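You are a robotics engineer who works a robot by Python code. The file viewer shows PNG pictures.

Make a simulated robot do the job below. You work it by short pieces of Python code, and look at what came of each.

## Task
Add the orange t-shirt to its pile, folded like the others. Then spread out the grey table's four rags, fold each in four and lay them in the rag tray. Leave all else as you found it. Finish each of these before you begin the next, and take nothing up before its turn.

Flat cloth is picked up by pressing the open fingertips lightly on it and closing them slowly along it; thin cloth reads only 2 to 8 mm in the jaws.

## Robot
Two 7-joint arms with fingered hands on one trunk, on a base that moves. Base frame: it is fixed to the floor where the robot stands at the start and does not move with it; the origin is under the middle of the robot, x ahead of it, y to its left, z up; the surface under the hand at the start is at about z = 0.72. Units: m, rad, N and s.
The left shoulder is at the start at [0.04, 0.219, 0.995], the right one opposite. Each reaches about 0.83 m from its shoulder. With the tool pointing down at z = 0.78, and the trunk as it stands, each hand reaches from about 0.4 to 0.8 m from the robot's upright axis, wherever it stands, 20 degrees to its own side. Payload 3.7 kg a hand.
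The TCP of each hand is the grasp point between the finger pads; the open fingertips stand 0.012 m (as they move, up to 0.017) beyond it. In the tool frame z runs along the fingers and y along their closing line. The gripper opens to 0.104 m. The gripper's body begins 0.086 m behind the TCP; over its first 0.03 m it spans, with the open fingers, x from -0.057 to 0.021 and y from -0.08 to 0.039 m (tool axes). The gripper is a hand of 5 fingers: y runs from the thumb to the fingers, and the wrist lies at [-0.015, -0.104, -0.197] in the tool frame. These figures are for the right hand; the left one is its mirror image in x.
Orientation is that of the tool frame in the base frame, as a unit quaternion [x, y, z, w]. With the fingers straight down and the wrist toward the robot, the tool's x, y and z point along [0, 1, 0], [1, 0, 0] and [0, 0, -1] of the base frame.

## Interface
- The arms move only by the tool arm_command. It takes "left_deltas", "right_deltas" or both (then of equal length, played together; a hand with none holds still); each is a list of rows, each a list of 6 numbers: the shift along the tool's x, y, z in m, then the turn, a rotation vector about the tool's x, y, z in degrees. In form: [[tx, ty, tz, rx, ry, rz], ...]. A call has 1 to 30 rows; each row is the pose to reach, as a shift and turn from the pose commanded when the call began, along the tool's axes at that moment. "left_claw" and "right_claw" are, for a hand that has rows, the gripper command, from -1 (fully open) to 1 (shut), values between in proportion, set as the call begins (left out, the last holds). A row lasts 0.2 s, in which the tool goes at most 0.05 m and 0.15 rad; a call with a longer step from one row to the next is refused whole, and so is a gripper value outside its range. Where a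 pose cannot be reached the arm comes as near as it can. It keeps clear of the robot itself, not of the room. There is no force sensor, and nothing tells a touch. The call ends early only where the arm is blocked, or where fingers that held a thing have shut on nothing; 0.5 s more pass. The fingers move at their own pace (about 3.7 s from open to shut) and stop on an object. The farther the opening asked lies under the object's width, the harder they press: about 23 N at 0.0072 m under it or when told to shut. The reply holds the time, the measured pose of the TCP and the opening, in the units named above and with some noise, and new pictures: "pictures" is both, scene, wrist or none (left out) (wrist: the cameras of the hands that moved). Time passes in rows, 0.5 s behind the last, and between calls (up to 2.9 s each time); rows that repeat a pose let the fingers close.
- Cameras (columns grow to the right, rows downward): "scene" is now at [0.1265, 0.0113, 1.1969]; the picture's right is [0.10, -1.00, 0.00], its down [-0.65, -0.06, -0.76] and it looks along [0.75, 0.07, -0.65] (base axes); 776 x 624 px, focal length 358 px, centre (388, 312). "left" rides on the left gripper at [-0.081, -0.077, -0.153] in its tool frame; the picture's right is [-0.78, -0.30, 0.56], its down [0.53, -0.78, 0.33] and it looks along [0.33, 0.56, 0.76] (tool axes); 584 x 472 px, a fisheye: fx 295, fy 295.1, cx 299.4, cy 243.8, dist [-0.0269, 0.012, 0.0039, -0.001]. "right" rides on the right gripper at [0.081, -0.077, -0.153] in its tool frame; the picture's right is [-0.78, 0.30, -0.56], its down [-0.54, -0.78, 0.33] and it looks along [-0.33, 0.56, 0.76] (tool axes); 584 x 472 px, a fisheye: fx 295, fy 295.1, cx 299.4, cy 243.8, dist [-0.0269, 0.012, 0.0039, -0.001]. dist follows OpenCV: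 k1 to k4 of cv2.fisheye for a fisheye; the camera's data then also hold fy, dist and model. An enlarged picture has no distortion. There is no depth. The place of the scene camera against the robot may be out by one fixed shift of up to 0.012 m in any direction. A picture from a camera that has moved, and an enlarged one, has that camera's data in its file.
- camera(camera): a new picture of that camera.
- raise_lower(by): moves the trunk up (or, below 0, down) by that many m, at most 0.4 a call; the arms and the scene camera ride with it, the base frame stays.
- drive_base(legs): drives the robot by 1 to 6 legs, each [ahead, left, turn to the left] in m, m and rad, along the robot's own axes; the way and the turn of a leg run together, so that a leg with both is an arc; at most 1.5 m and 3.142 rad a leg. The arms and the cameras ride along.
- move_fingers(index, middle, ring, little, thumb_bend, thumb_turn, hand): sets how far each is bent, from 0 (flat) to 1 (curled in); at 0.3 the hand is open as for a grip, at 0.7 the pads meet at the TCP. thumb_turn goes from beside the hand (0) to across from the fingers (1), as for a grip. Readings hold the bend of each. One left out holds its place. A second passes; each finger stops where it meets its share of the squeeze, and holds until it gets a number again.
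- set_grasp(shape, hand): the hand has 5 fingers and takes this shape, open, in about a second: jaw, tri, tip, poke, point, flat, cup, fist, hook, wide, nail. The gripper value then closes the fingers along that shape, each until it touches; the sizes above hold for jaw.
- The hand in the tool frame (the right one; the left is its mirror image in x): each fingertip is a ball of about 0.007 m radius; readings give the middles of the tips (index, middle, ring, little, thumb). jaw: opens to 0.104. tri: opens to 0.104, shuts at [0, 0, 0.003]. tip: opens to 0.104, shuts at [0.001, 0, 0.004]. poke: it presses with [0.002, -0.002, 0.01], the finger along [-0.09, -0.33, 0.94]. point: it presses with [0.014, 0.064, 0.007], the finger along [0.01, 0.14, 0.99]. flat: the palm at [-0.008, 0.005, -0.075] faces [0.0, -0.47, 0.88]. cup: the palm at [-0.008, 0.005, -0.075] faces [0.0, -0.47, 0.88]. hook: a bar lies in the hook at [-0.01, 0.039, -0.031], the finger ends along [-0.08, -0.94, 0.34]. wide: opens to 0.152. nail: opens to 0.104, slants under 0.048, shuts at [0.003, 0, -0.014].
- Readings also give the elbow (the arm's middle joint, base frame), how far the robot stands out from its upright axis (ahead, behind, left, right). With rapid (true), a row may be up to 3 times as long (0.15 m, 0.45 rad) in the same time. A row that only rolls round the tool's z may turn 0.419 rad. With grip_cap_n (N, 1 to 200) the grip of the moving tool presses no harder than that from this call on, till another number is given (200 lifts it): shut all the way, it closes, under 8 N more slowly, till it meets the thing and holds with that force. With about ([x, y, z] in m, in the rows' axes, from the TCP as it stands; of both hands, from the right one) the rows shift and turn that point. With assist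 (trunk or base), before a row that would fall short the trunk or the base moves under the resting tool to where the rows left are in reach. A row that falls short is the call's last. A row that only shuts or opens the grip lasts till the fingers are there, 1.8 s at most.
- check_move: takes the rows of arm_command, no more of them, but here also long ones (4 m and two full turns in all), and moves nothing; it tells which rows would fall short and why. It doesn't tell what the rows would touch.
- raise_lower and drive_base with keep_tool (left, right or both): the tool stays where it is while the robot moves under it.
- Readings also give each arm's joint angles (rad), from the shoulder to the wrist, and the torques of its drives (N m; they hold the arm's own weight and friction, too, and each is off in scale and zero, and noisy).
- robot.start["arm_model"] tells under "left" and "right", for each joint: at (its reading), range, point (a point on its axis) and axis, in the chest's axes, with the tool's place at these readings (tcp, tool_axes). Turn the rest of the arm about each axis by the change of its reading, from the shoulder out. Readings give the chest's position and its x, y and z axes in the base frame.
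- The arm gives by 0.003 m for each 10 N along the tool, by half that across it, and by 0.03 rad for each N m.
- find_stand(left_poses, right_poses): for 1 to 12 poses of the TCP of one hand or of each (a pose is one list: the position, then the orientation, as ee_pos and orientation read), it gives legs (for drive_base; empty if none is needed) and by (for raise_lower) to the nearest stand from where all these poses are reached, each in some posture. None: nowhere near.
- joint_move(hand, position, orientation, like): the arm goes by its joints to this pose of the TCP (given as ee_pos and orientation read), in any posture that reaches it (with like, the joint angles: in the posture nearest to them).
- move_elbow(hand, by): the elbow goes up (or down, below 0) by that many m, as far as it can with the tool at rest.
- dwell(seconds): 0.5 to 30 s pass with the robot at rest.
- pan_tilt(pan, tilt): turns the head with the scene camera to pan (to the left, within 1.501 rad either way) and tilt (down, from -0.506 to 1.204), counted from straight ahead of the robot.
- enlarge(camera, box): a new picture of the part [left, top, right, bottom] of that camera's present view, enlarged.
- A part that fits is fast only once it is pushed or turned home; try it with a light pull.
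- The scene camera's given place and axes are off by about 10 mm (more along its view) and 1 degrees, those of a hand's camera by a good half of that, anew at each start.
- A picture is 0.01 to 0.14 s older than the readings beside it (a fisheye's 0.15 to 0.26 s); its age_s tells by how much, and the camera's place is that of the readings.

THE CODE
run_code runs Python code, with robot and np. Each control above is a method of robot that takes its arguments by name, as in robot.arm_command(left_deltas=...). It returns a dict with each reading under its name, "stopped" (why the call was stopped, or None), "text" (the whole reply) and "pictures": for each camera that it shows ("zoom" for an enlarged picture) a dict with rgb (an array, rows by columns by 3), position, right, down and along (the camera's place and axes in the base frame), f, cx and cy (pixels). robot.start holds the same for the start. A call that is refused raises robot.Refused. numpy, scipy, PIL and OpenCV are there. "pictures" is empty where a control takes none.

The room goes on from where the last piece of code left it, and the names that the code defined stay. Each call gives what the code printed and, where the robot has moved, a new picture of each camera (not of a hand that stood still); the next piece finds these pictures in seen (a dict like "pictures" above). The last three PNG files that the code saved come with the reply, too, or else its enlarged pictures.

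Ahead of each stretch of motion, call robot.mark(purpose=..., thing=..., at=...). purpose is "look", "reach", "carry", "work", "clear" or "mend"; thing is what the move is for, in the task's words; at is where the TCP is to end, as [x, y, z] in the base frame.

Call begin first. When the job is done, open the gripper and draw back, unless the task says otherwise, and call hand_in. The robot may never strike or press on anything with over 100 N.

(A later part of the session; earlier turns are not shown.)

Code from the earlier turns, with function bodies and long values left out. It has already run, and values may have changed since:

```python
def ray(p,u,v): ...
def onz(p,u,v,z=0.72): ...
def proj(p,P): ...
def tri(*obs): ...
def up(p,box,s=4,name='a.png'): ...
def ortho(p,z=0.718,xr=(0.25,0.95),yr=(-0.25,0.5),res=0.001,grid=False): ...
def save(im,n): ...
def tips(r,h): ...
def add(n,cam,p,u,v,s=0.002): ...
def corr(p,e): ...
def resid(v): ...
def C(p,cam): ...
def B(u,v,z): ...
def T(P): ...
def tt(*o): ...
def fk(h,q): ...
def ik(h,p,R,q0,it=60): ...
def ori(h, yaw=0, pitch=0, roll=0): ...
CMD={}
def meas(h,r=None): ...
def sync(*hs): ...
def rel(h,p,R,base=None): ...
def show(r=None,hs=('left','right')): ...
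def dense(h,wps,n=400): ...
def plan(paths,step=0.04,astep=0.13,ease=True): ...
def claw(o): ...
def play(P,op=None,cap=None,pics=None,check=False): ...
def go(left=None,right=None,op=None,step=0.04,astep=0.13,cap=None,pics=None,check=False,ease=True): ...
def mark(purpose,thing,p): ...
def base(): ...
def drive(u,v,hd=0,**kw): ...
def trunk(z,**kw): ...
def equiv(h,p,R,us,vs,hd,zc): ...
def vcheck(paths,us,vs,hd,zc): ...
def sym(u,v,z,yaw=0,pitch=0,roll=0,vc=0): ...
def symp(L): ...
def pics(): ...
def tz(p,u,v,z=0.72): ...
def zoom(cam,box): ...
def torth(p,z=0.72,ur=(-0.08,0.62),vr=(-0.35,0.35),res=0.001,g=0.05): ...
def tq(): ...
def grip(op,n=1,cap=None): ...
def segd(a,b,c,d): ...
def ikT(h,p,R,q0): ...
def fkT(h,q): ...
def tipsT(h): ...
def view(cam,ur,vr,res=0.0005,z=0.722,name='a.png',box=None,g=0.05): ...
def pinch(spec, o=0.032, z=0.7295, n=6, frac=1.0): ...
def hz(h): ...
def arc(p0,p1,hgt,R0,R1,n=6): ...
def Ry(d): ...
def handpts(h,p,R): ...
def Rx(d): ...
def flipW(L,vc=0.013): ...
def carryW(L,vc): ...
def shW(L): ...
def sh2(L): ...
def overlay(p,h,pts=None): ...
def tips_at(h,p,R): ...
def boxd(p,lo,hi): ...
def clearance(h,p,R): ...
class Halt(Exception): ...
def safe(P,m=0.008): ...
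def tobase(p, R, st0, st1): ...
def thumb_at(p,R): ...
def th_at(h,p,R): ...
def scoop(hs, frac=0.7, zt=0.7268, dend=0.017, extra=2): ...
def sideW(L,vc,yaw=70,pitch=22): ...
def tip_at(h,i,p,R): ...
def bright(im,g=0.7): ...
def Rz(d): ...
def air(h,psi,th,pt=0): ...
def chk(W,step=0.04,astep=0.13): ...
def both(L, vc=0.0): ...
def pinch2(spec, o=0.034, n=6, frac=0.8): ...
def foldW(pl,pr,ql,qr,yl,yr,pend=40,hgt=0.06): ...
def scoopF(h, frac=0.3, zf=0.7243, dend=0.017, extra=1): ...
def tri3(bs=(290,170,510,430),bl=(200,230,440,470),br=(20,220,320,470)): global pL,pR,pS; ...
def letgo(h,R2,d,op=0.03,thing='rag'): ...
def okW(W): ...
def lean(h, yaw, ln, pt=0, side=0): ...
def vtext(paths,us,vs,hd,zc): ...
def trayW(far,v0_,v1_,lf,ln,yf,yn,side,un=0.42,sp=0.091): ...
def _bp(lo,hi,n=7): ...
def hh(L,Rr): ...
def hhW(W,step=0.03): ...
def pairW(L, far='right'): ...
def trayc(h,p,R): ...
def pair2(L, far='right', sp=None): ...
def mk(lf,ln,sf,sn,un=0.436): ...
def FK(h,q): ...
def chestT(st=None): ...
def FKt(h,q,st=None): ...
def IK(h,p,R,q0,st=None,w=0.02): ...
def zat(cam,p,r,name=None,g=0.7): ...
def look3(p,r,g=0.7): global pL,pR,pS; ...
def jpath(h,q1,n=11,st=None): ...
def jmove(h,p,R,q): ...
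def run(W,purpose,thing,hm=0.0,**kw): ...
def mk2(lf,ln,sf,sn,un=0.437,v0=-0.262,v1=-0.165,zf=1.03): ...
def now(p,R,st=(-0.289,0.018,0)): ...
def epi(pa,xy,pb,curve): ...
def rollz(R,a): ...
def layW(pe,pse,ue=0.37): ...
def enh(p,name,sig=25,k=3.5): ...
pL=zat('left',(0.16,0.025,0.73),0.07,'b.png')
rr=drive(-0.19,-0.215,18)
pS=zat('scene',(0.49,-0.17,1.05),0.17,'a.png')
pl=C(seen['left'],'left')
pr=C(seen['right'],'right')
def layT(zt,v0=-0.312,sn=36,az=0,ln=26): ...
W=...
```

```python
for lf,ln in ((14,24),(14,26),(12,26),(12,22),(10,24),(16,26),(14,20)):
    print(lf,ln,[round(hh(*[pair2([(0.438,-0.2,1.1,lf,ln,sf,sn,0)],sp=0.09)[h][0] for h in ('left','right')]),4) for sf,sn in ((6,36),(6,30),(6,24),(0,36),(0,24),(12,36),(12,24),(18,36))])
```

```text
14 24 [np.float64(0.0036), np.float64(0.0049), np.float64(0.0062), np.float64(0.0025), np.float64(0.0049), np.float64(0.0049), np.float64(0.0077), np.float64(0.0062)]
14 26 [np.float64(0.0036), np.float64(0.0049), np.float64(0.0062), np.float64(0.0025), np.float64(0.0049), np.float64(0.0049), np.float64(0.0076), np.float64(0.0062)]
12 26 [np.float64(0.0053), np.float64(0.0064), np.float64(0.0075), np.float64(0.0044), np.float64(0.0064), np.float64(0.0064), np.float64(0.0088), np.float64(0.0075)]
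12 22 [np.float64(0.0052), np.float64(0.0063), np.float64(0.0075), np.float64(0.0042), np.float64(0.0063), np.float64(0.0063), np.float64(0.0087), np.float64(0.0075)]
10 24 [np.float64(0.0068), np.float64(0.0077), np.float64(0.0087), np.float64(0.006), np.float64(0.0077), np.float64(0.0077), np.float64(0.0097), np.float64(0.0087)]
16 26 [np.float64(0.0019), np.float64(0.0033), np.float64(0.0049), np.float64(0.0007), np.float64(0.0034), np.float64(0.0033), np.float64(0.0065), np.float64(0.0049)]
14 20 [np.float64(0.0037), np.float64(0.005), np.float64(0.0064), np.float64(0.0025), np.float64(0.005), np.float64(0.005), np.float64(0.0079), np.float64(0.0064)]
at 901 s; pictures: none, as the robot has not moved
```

```python
SP=0.09
LT=[(0.33,-0.23,1.207,11,22,2,20,10),(0.425,-0.30,1.203,11,22,8,33,2),(0.438,-0.312,1.175,11,22,10,35,0),
    (0.438,-0.265,1.16,11,22,11,34,0),(0.438,-0.22,1.14,11,22,11,32,0),(0.438,-0.185,1.112,11,22,10,29,0),(0.438,-0.16,1.08,11,22,8,24,0)]
W=pair2(LT);print(hhW(W).min());ok=chk(W)
P=plan(W,0.03,0.12);print(min(trayc(h,*x) for h in P for x in P[h]))
```

```text
0.007
14 True right hand would fall short: row 12, 13, 14 (row 12: joint 4 at its end (1 is at the shoulder); short by 0.03 m and 0.0 rad; no clear posture reaches the last pose from here; it does with the base 0.1 m ahead and 0.0 to the left; it does with the tool turned by [-0.035, -0.262, 0.035] rad about the base axes; with assist the robot looks for a place from which the rows are in reach) | left 
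Traceback (most recent call last):
  File "code391", line 6, in <module>
    P=plan(W,0.03,0.12);print(min(trayc(h,*x) for h in P for x in P[h]))
                              ~~~^^^^^^^^^^^^^^^^^^^^^^^^^^^^^^^^^^^^^^
ValueError: The truth value of an array with more than one element is ambiguous. Use a.any() or a.all()
at 901 s; pictures: scene
```

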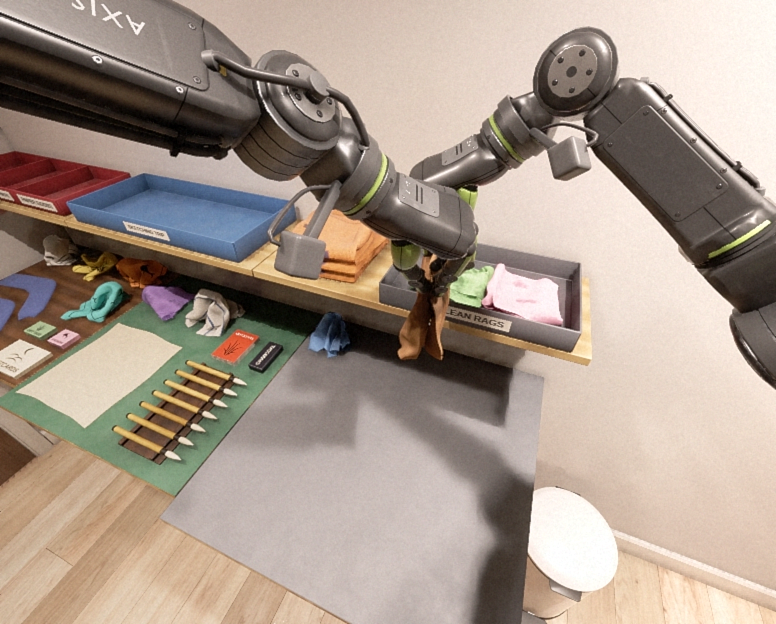

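```python
LT=[(0.33,-0.23,1.207,11,22,2,20,10),(0.425,-0.30,1.203,12,22,7,33,2),(0.436,-0.312,1.175,12,22,9,35,0),
    (0.436,-0.265,1.16,13,23,9,33,0),(0.436,-0.22,1.14,14,24,8,30,0),(0.436,-0.185,1.112,14.5,24,7,26,0),(0.436,-0.158,1.08,15,24,5,21,0)]
W=pair2(LT);print(hhW(W).min());ok=chk(W)
P=plan(W,0.03,0.12); print([ [np.round(trayc(h,*x)[0] if isinstance(trayc(h,*x),tuple) else trayc(h,*x),3) for x in P[h][-3:]] for h in P])
```

```text
0.005
14 True every row is in reach | left 
[[array([0.126, 0.052, 0.077, 0.179, 0.073, 0.226]), array([0.118, 0.036, 0.087, 0.154, 0.052, 0.205]), array([0.115, 0.03 , 0.087, 0.144, 0.042, 0.197])], [array([0.04 , 0.128, 0.083, 0.107, 0.059, 0.104]), array([0.025, 0.122, 0.091, 0.094, 0.039, 0.088]), array([0.017, 0.12 , 0.097, 0.087, 0.029, 0.081])]]
at 901 s; pictures: scene
```

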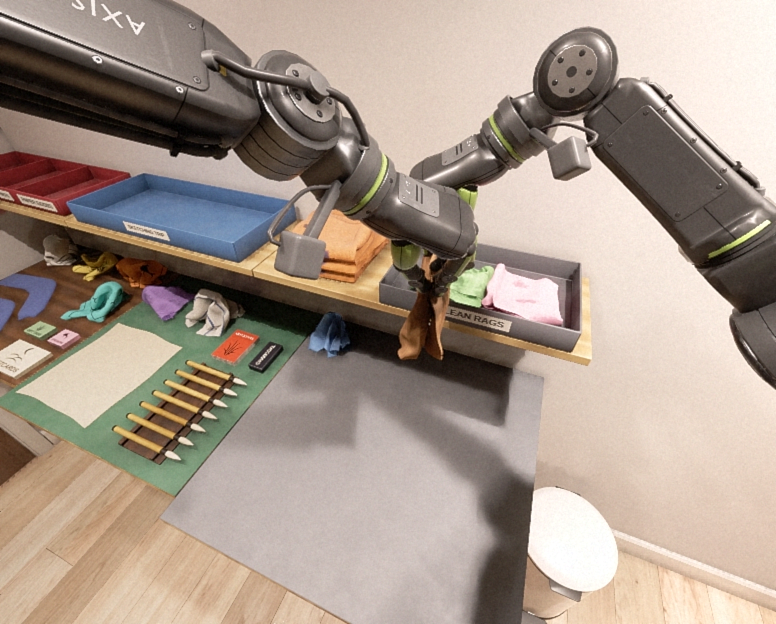

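```python
rr=run(pair2(LT[:3]),'carry','brown rag',step=0.03,hm=0.004)
for h in ('left','right'): print(CMD[h][0],np.array(rr[h+'_fingertips'])[[0,1,4],1],rr[h+'_joint angles'])
look3((0.47,-0.29,1.1),0.11)
```

```text
[ 0.436 -0.312  1.175] [-0.0022  0.0045 -0.0095] [1.691, -0.326, -1.761, 0.401, -0.096, 0.885, 1.484]
[ 0.526 -0.312  1.177] [ 0.002   0.0028 -0.0133] [1.73, 0.483, -1.082, 0.536, 1.55, -1.623, -1.251]
at 906 s; pictures: scene, right, left, a.png, b.png, c.png
```

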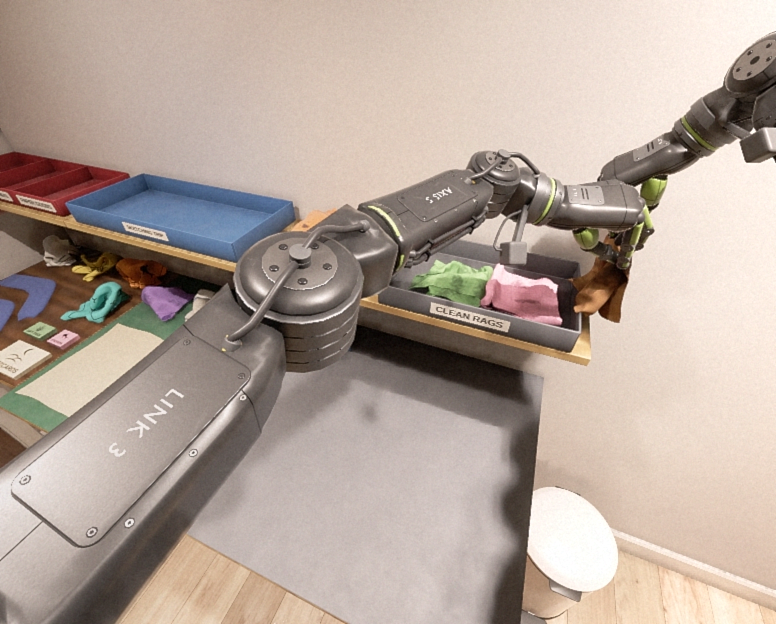

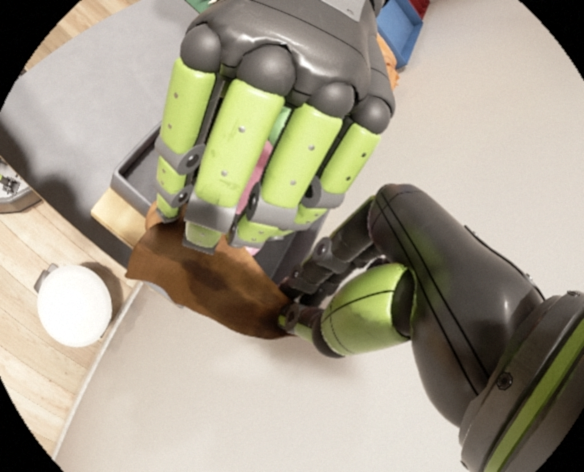

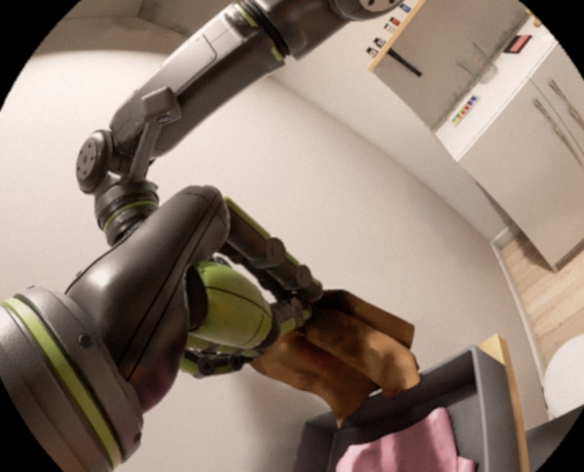

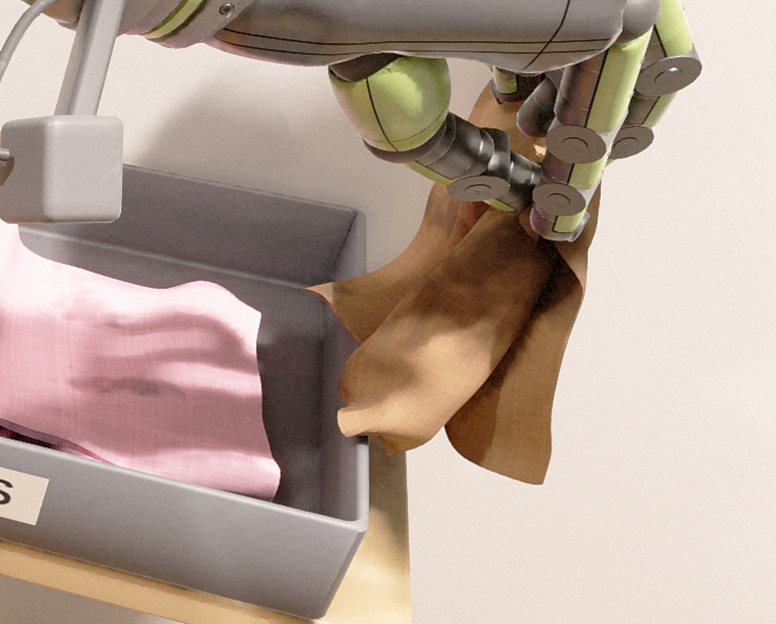

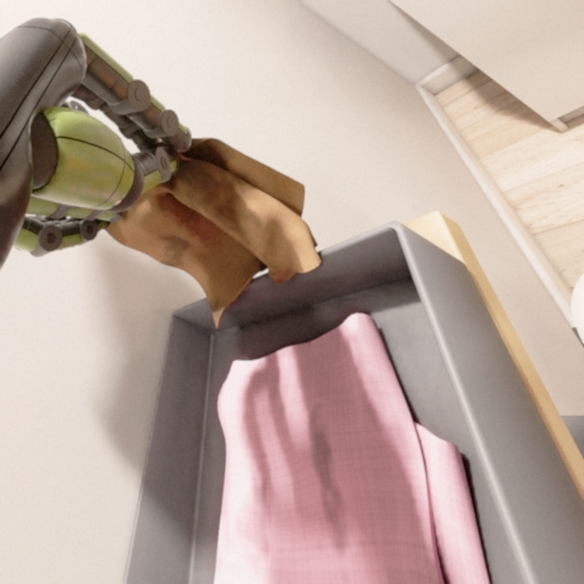

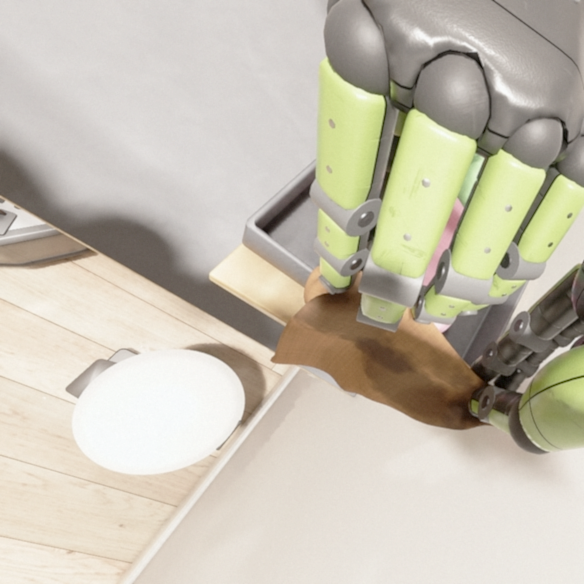

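```python
print(robot.start['arm_model']['left'][1] if isinstance(robot.start['arm_model']['left'],list) else {k:(v if k!='joints' else [j['range'] for j in v]) for k,v in robot.start['arm_model']['left'].items()})
print('tip',tt((pS,305,290),(pL,217,329)),'pleat',tt((pS,392,455),(pL,321,262)),tt((pS,340,425),(pL,278,283)),'right half',tt((pS,544,484),(pL,302,213)))
for v,sn,sf,ln in ((-0.335,40,12,22),(-0.335,45,15,22),(-0.345,46,16,26),(-0.345,52,20,22),(-0.335,40,12,28)):
    W=pair2([(0.436,(v-0.312)/2,1.185,12,(22+ln)/2,(9+sf)/2,(35+sn)/2,0),(0.436,v,1.172,12,ln,sf,sn,0)]);print(v,sn,hhW(W).min());chk(W)
```

```text
{'at': [1.00479, 0.84195, -0.32515, 1.82474, 0.93689, -1.84272, 0.42446], 'range': [[-1.15192, 2.96706], [-0.40143, 2.56563], [-2.56563, 2.56563], [0.03491, 2.51327], [-2.86234, 2.86234], [-2.00713, 2.00713], [-3.00197, 3.00197]], 'point': [[0.0384, 0.1497, 0.0008], [0.0384, 0.2182, 0.0008], [0.0919, 0.2893, -0.033], [0.2311, 0.4507, -0.0985], [0.2965, 0.4271, -0.0326], [0.4048, 0.3487, 0.1149], [0.4377, 0.3486, 0.0708]], 'axis': [[0.0, -1.0, -0.0009], [0.5349, -0.0008, 0.8449], [-0.5628, -0.7462, 0.3556], [0.4262, -0.6306, -0.6486], [-0.5441, 0.394, -0.7407], [-0.3297, -0.9122, -0.2431], [-0.597, 0.0021, 0.8022]], 'slides': [False, False, False, False, False, False, False], 'tcp': [0.5081, 0.3331, -0.0829], 'tool_axes': [[-0.0007, 1.0, -0.0031], [1.0, 0.0007, -0.006], [-0.006, -0.0031, -1.0]]}
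tip (array([ 0.5136, -0.2684,  1.0761]), array([0., 0.])) pleat (array([ 0.4434, -0.3023,  1.0574]), array([0.003, 0.003])) (array([ 0.4735, -0.2929,  1.0532]), array([0.0061, 0.0061])) right half (array([ 0.473 , -0.3603,  1.0371]), array([0.0041, 0.0041]))
-0.335 40 0.006
1 True every row is in reach | left 
-0.335 45 0.005
2 True every row is in reach | left 
-0.345 46 0.005
2 True every row is in reach | left 
-0.345 52 0.005
3 True every row is in reach | left 
-0.335 40 0.006
2 True every row is in reach | left
at 906 s; pictures: scene
```

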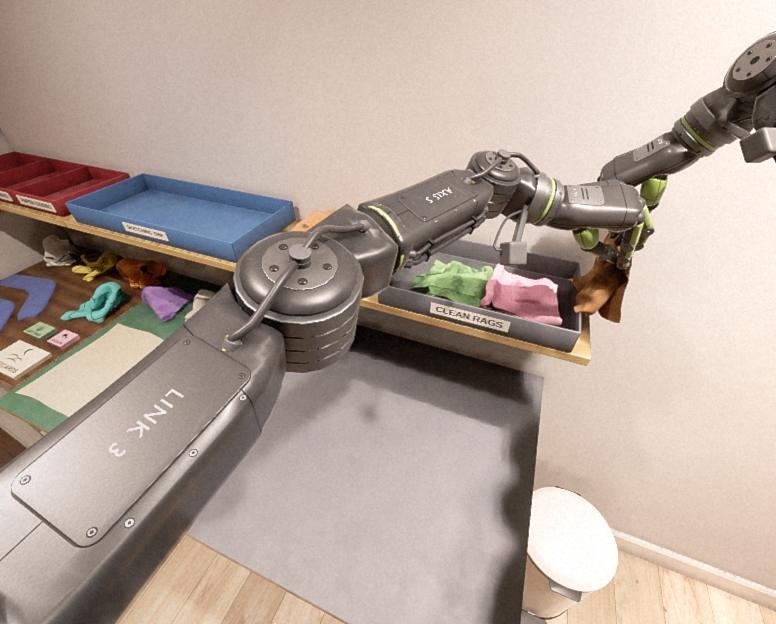

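```python
W=pair2([(0.436,-0.33,1.178,12,23,12,40,0),(0.436,-0.346,1.172,12,24,15,45,0)]);chk(W)
rr=run(W,'carry','brown rag',step=0.012,hm=0.004)
for h in ('left','right'): print(CMD[h][0],np.array(rr[h+'_fingertips'])[[0,1,4],1],rr[h+'_joint angles'])
pS=zat('scene',(0.47,-0.31,1.1),0.11,'a.png');pL=zat('left',(0.47,-0.31,1.1),0.1,'b.png')
```

```text
2 True every row is in reach | left 
[ 0.436 -0.346  1.172] [-0.0022  0.0045 -0.0095] [1.592, -0.337, -1.639, 0.457, -0.03, 0.766, 1.34]
[ 0.526 -0.346  1.174] [ 0.002   0.003  -0.0133] [1.745, 0.501, -1.121, 0.524, 1.492, -1.67, -1.297]
at 908 s; pictures: scene, right, left, a.png, b.png
```

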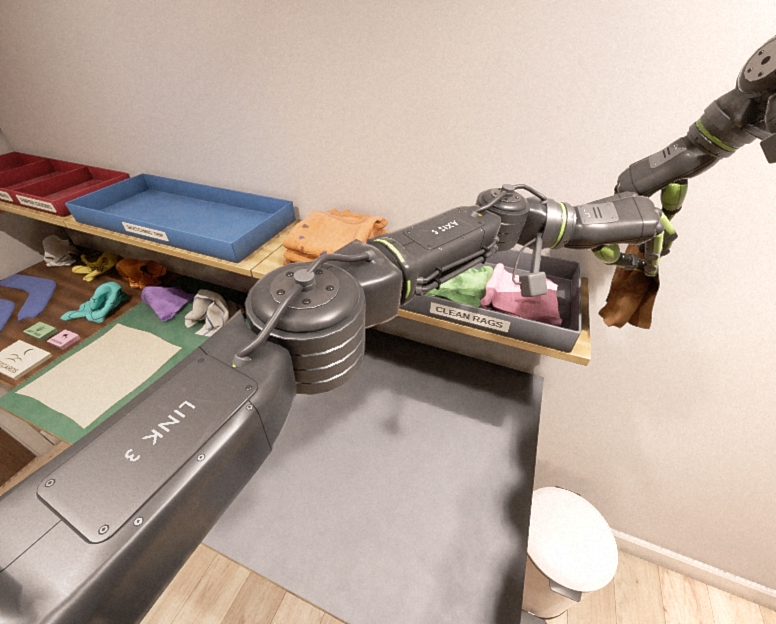

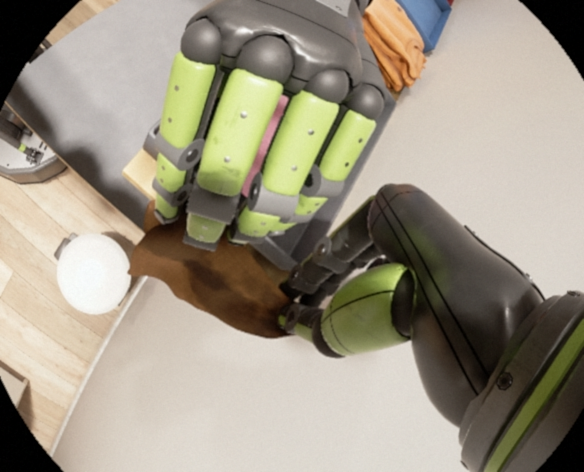

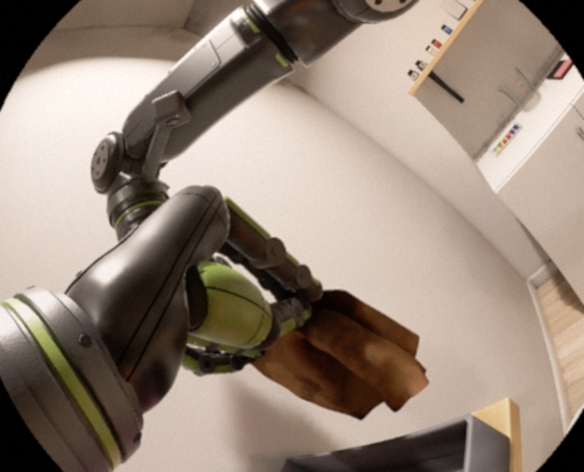

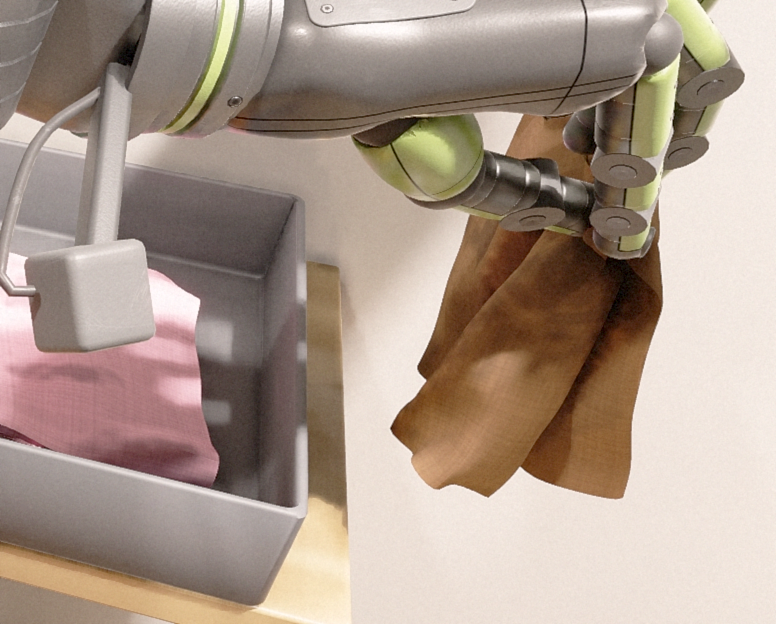

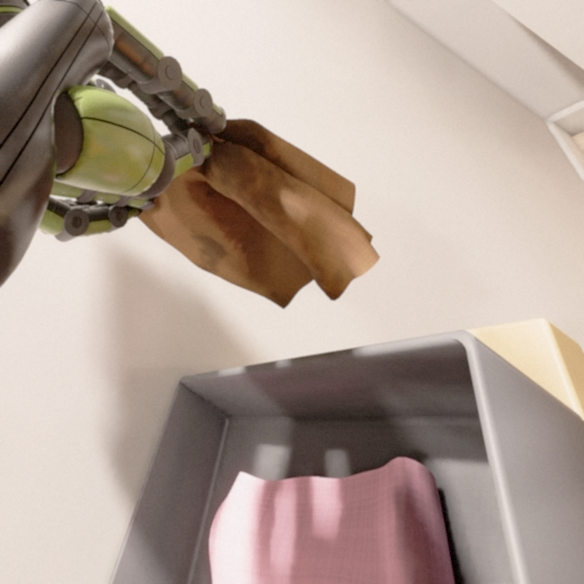

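```python
LT=[(0.436,-0.338,1.153,12,24,14,43,0),(0.436,-0.30,1.149,12,23,11,38,0),(0.436,-0.26,1.144,13,23,9,33,0),(0.436,-0.22,1.132,14,24,8,30,0),(0.436,-0.183,1.111,14.5,24,7,26,0),(0.436,-0.152,1.085,15.5,24,5,21,0)]
W=pair2(LT);print(hhW(W).min());chk(W)
P=plan(W,0.02,0.12);print({h:np.min([trayc(h,*x) for x in P[h]],0) for h in P})
rr=run(W,'carry','brown rag',step=0.02,hm=0.004)
for h in ('left','right'): print(CMD[h][0],np.array(rr[h+'_fingertips'])[[0,1,4],1],rr[h+'_joint angles'])
look3((0.48,-0.2,1.07),0.12)
```

```text
0.005
6 True every row is in reach | left 
{'right': array([0.116, 0.033, 0.068, 0.14 , 0.047, 0.192]), 'left': array([0.022, 0.121, 0.05 , 0.091, 0.034, 0.082])}
[ 0.436 -0.152  1.085] [-0.0022  0.0045 -0.0095] [1.632, 0.051, -1.766, 0.747, -0.379, 0.88, 1.436]
[ 0.526 -0.152  1.087] [ 0.002   0.0032 -0.0133] [1.553, 0.276, -1.121, 0.6, 1.525, -1.295, -1.093]
at 915 s; pictures: scene, right, left, a.png, b.png, c.png
```

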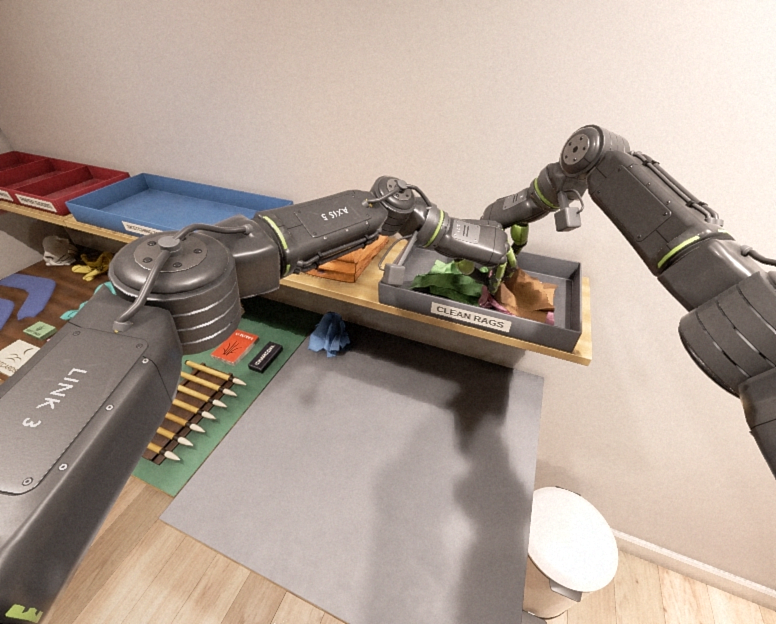

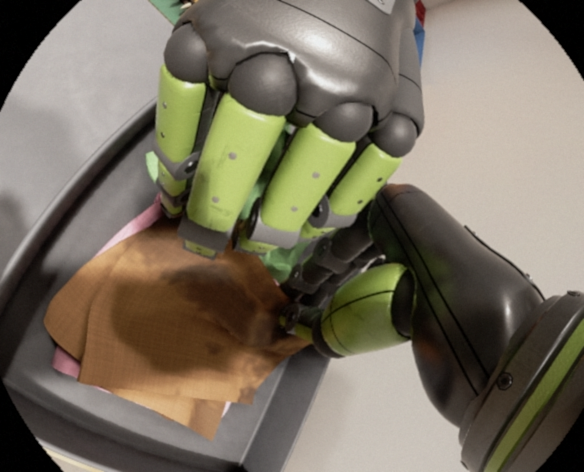

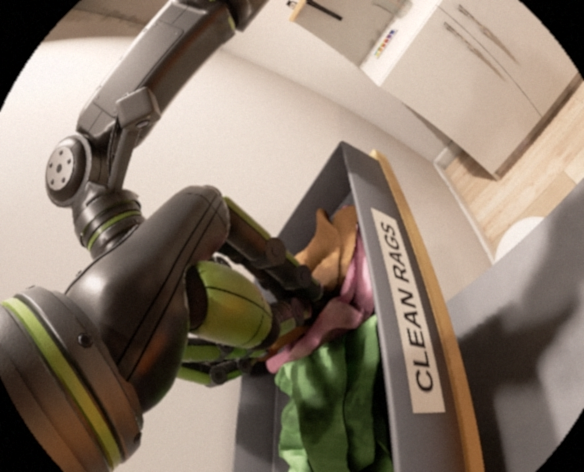

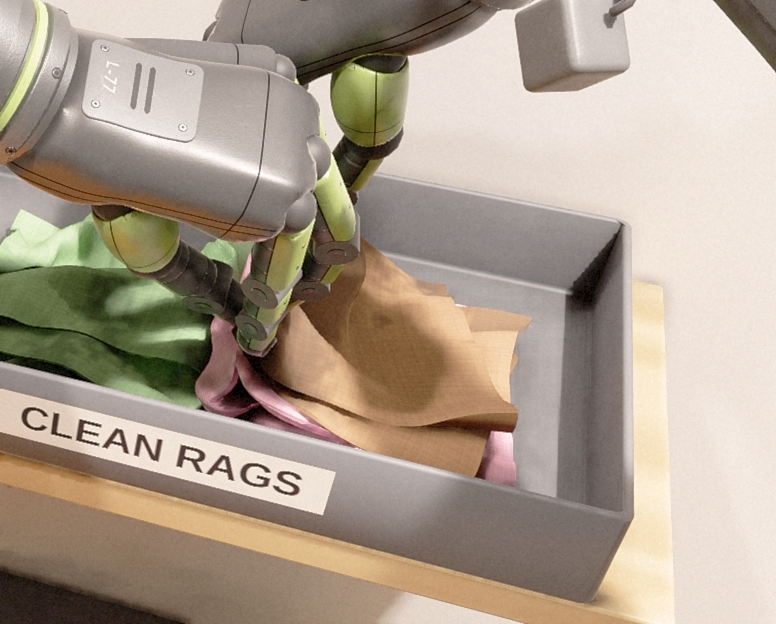

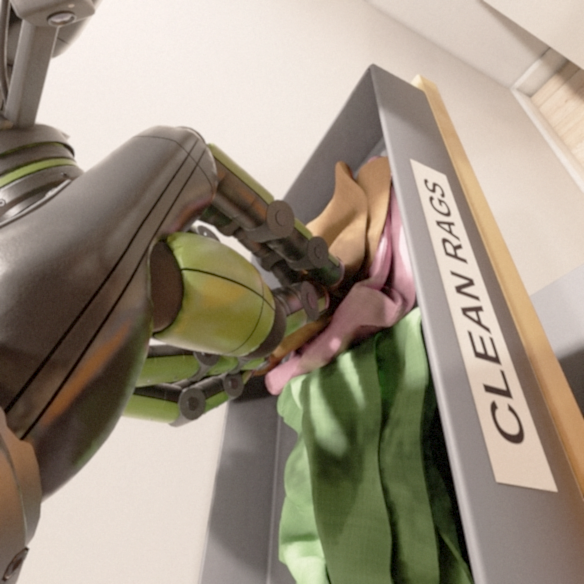

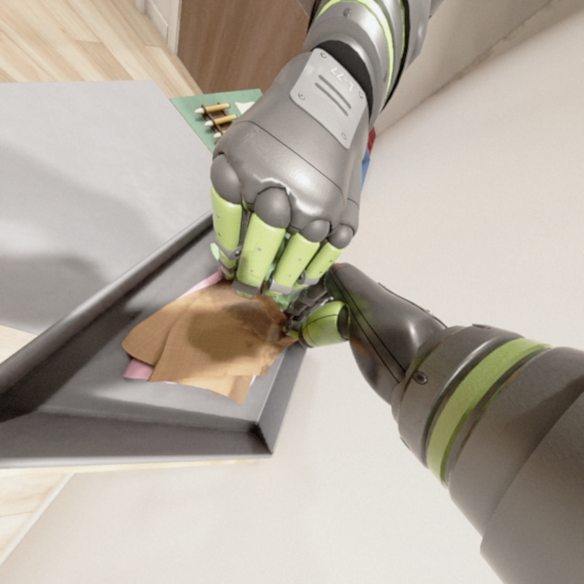

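```python
pr=C(seen['right'],'right')
print('pink NR',tz(pS,515,486,1.04),tt((pS,515,486),(pr,52,366)))
print('brown far corner',tt((pS,532,318),(pr,213,441)),'brown near corner',tt((pS,517,430),(pr,78,380)))
print('pink lip far',tz(pS,247,262,1.06), tt((pS,247,262),(pL,268,385)))
print('rimNR',tz(pS,632,519,1.07),'rimFR',tz(pS,631,221,1.07))
```

```text
pink NR [ 0.427  -0.2597  1.04  ] (array([ 0.4244, -0.2591,  1.0421]), array([0.0001, 0.0001]))
brown far corner (array([ 0.5423, -0.2606,  1.043 ]), array([0.0001, 0.0001])) brown near corner (array([ 0.4382, -0.2542,  1.0581]), array([0.0004, 0.0004]))
pink lip far [ 0.5114 -0.1376  1.06  ] (array([ 0.5147, -0.1351,  1.0645]), array([0.0061, 0.0061]))
rimNR [ 0.3866 -0.2918  1.07  ] rimFR [ 0.5951 -0.2923  1.07  ]
at 915 s; pictures: none, as the robot has not moved
```

```python
P={}
for h in ('left','right'):
    p,R=CMD[h]
    P[h]=[(p+[du,dv,dz],R) for du,dv,dz in [(0,0.001,-0.002),(0,0.004,-0.004),(0,0.009,-0.005),(0,0.015,-0.005),(0,0.021,-0.004),(0,0.025,0.002),(-0.001,0.026,0.018),(-0.003,0.025,0.042)]]
# the left hand also eases toward me and to its own side on the way up
for i,d in ((6,(-0.004,0.004,0)),(7,(-0.018,0.022,0))): P['left'][i]=(P['left'][i][0]+d,P['left'][i][1])
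print(min(hh(a,b) for a,b in zip(P['left'],P['right'])),{h:np.min([trayc(h,*x) for x in P[h]],0) for h in P});r=play(P,check=True)
if 'every row' in r['text']:
    mark('clear','brown rag',P['right'][-1][0]);rr=play(P,{'left':0.026,'right':0.026})
    look3((0.48,-0.19,1.07),0.12)
```

```text
0.00578279512739464 {'left': array([0.017, 0.12 , 0.104, 0.082, 0.029, 0.068]), 'right': array([0.114, 0.031, 0.094, 0.116, 0.042, 0.167])}
8 rows: every row is in reach
left fingertips at the last pose, as now bent (base frame): [[0.704, -0.019, 1.121], [0.724, -0.025, 1.129], [0.738, -0.018, 1.137], [0.746, -0.014, 1.155], [0.718, -0.011, 1.124]]
right fingertips at the last pose, as now bent (base frame): [[0.812, -0.05, 1.124], [0.83, -0.05, 1.128], [0.843, -0.054, 1.137], [0.855, -0.051, 1.152], [0.817, -0.065, 1.127]]
at 918 s; pictures: scene, right, left, a.png, b.png, c.png
```

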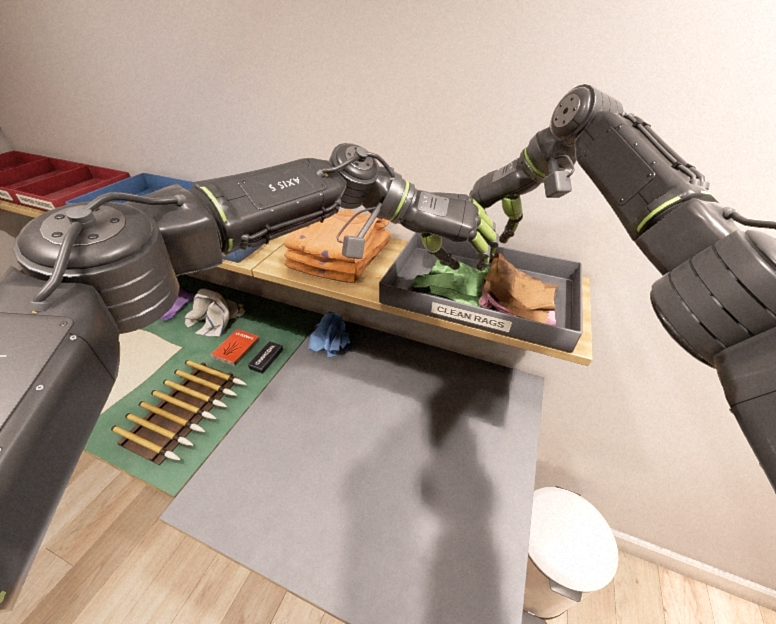

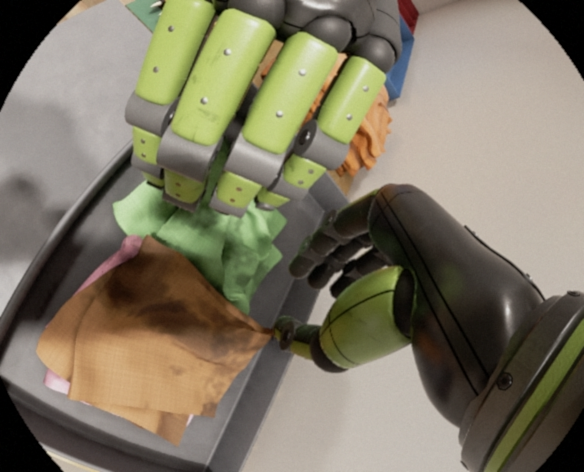

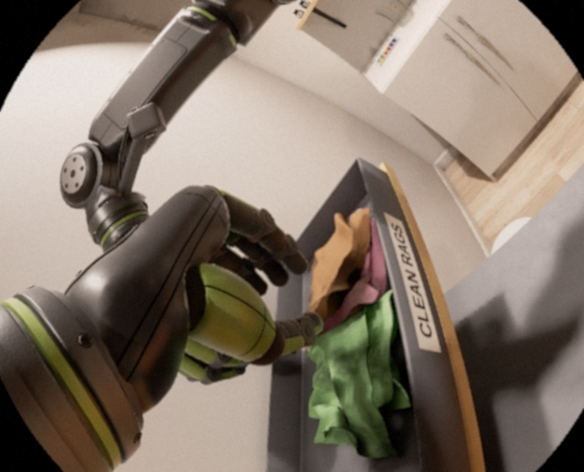

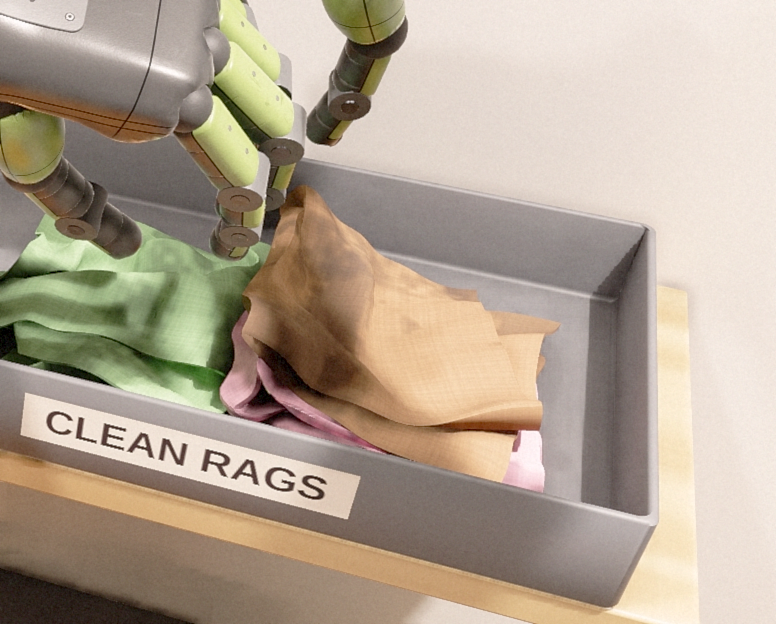

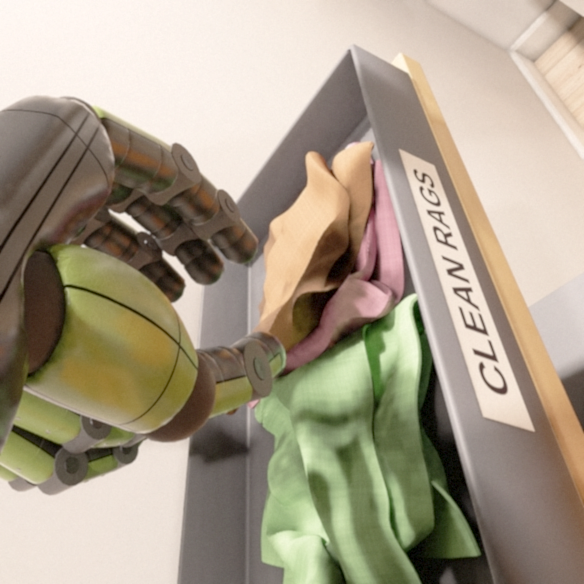

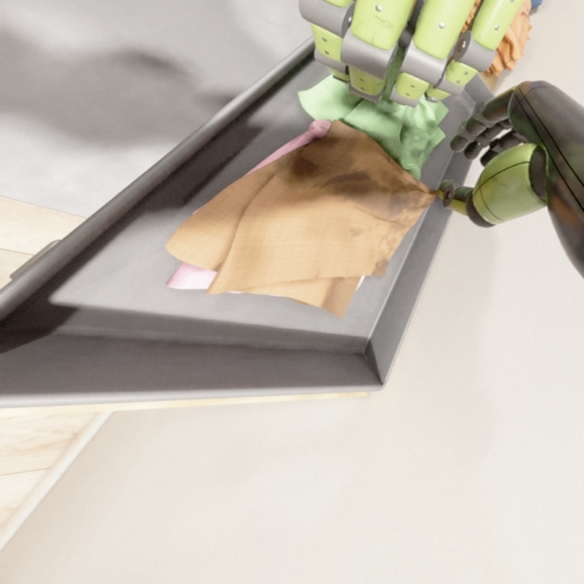

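```python
pr=C(seen['right'],'right')
print('far fold',tt((pS,303,188),(pr,272,333)),'near fold',tt((pS,246,297),(pr,148,237)))
print('ends',tt((pS,560,324),(pr,177,443)),tt((pS,542,430),(pr,68,395)))
print(tipsT('right'));print(tipsT('left'))
```

```text
far fold (array([ 0.5535, -0.1404,  1.0779]), array([0.001, 0.001])) near fold (array([ 0.4318, -0.1379,  1.0937]), array([0.0031, 0.0031]))
ends (array([ 0.5406, -0.2611,  1.0433]), array([0.0009, 0.0009])) (array([ 0.4419, -0.2544,  1.0575]), array([0.0005, 0.0005]))
[[ 0.5168 -0.1061  1.1222]
 [ 0.5335 -0.1056  1.1266]
 [ 0.5492 -0.1044  1.1353]
 [ 0.5595 -0.1014  1.1502]
 [ 0.5224 -0.1465  1.1292]]
[[ 0.408  -0.1259  1.1295]
 [ 0.4246 -0.1239  1.1365]
 [ 0.439  -0.1195  1.146 ]
 [ 0.4475 -0.1151  1.1629]
 [ 0.4153 -0.0857  1.1182]]
at 918 s; pictures: none, as the robot has not moved
```

```python
LT=[(0.432,-0.158,1.122,14,18,3,12,0),(0.438,-0.168,1.10,14,14,2,7,0),(0.439,-0.167,1.068,14,13,2,6,0)]
W=pair2(LT,sp=0.094);print(hhW(W));chk(W)
P=plan(W,0.02,0.12);print({h:np.min([trayc(h,*x) for x in P[h]],0) for h in P})
```

```text
[0.019 0.014 0.01  0.008 0.007]
4 True left hand would fall short: row 3, 4 (row 3: the arm is stretched; short by 0.024 m and 0.07 rad; no clear posture reaches the last pose from here; it does with the base 0.1 m ahead and 0.0 to the left; it does with the tool turned by [0.314, -0.401, 0.122] rad about the base axes; with assist the robot looks for a place from which the rows are in reach) | left 
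{'right': array([0.108, 0.02 , 0.07 , 0.14 , 0.031, 0.178]), 'left': array([0.031, 0.112, 0.079, 0.104, 0.028, 0.113])}
at 918 s; pictures: scene
```

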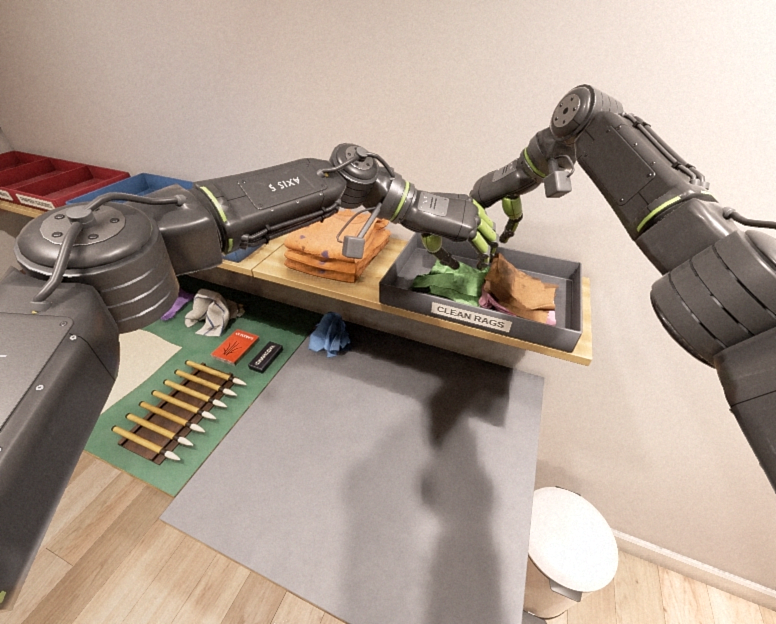

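```python
LT=[(0.434,-0.16,1.124,14,23,3,19,0),(0.442,-0.17,1.10,14,22,2,18,0),(0.444,-0.169,1.069,14,22,2,17,0)]
W=pair2(LT,sp=0.09)
W['right']=[(p+[0,0.004,-0.003],R) for p,R in W['right']]
print(hhW(W));chk(W)
rr=run(W,'work','brown rag',step=0.015,hm=0.003)
print({h:np.round((meas(h)[0]-CMD[h][0])*1000,1) for h in W})
print(tipsT('right'));print(tipsT('left'))
look3((0.48,-0.19,1.06),0.12)
```

```text
[0.019 0.01  0.005 0.006 0.006]
3 True every row is in reach | left 
{'right': array([-0.9,  1.9,  0.9]), 'left': array([-1.2,  1.1,  0.7])}
[[ 0.5282 -0.1435  1.0625]
 [ 0.545  -0.1432  1.0665]
 [ 0.5609 -0.1424  1.0748]
 [ 0.5716 -0.1401  1.0896]
 [ 0.5341 -0.1842  1.0673]]
[[ 0.4376 -0.1894  1.0703]
 [ 0.4545 -0.188   1.0767]
 [ 0.4693 -0.1844  1.0859]
 [ 0.4784 -0.1813  1.1028]
 [ 0.4445 -0.1497  1.0603]]
at 921 s; pictures: scene, right, left, a.png, b.png, c.png
```

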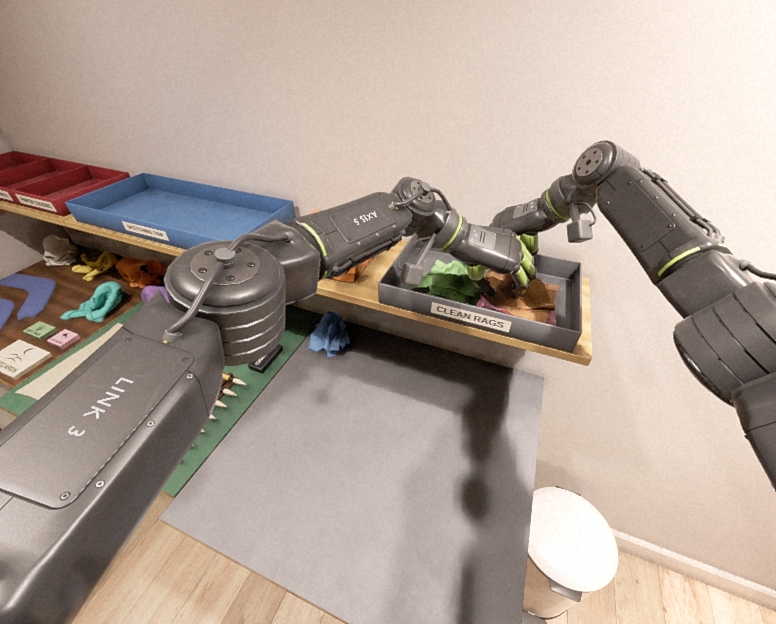

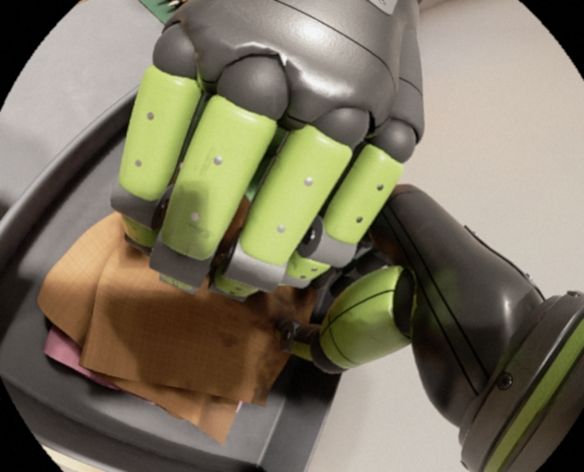

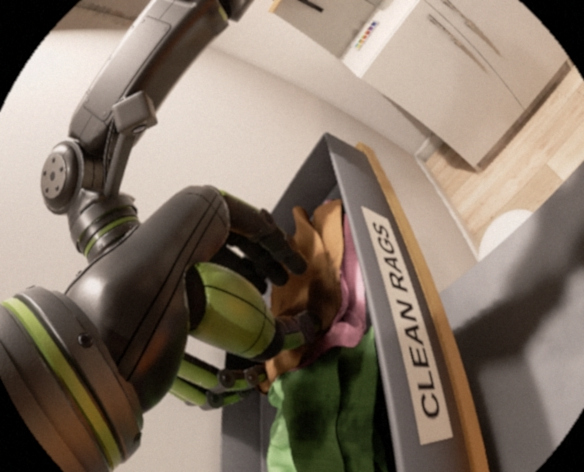

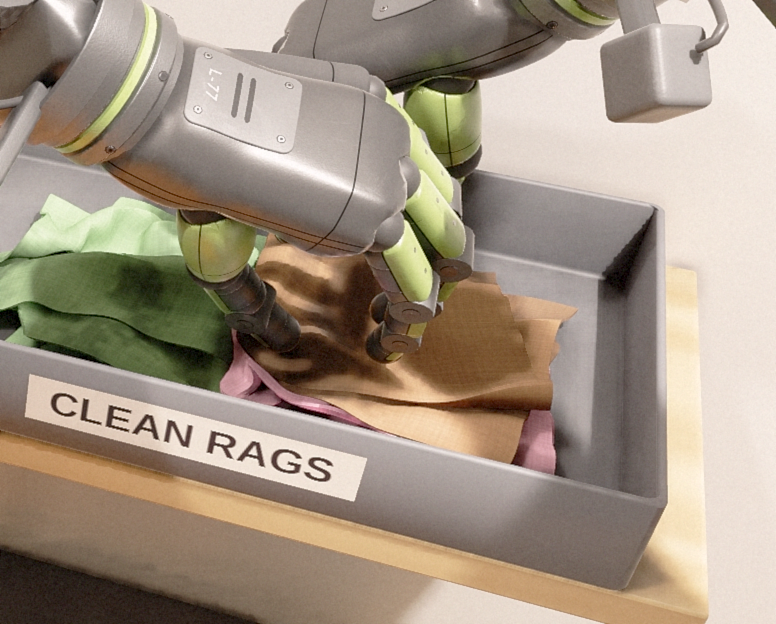

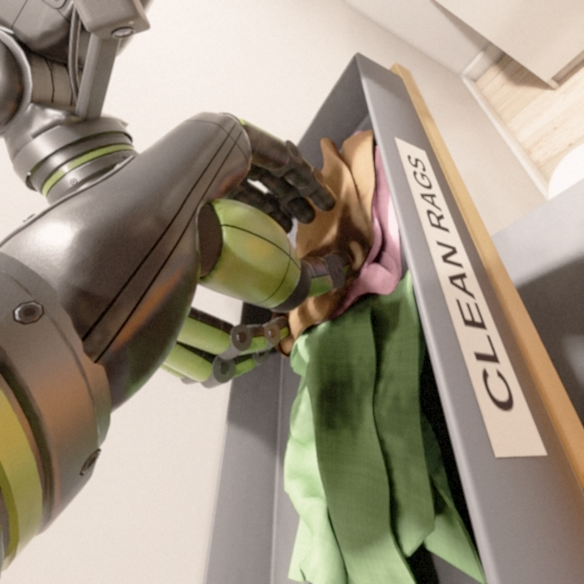

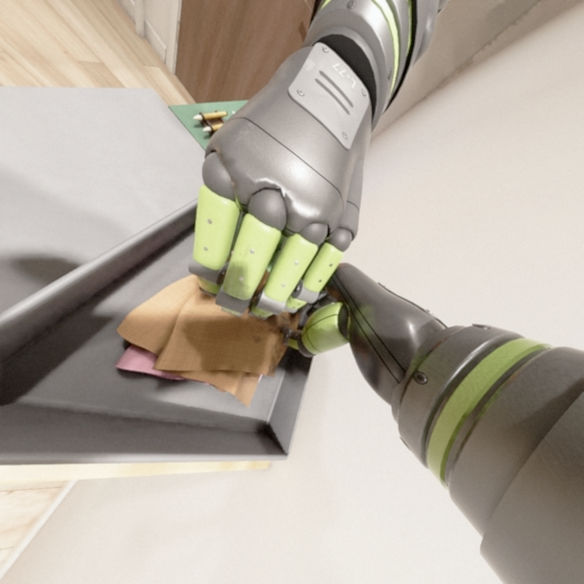

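```python
P={h:[(CMD[h][0]+[0,0,-0.0035],CMD[h][1])] for h in ('left','right')};rr=play(P)
print({h:np.round((meas(h)[0]-CMD[h][0])*1000,1) for h in P})
W={'left':[((0.44,-0.165,1.10),CMD['left'][1]),((0.405,-0.12,1.14),lean('left',85,22,0,14)),((0.30,-0.01,1.14),lean('left',55,14,8,6)),((0.215,0.09,1.09),ori('left',22,16))],
   'right':[((0.532,-0.167,1.10),CMD['right'][1]),((0.505,-0.19,1.14),lean('right',88,14,2,0)),((0.39,-0.255,1.14),lean('right',70,12,8,-2)),((0.26,-0.29,1.10),ori('right',48,16))]}
print(hhW(W));chk(W)
P=plan(W,0.04,0.12);print({h:np.min([trayc(h,*x) for x in P[h]],0) for h in P})
```

```text
{'left': array([-1.1,  0.2,  1.3]), 'right': array([-0.9,  1.2,  1.2])}
[0.007 0.008 0.01  0.015 0.017 0.046 0.085 0.117 0.143 0.171 0.201 0.233
 0.266 0.281]
11 True every row is in reach | left 
{'left': array([0.031, 0.114, 0.088, 0.09 , 0.037, 0.105]), 'right': array([0.057, 0.027, 0.057, 0.154, 0.047, 0.207])}
at 922 s; pictures: scene, right, left
```

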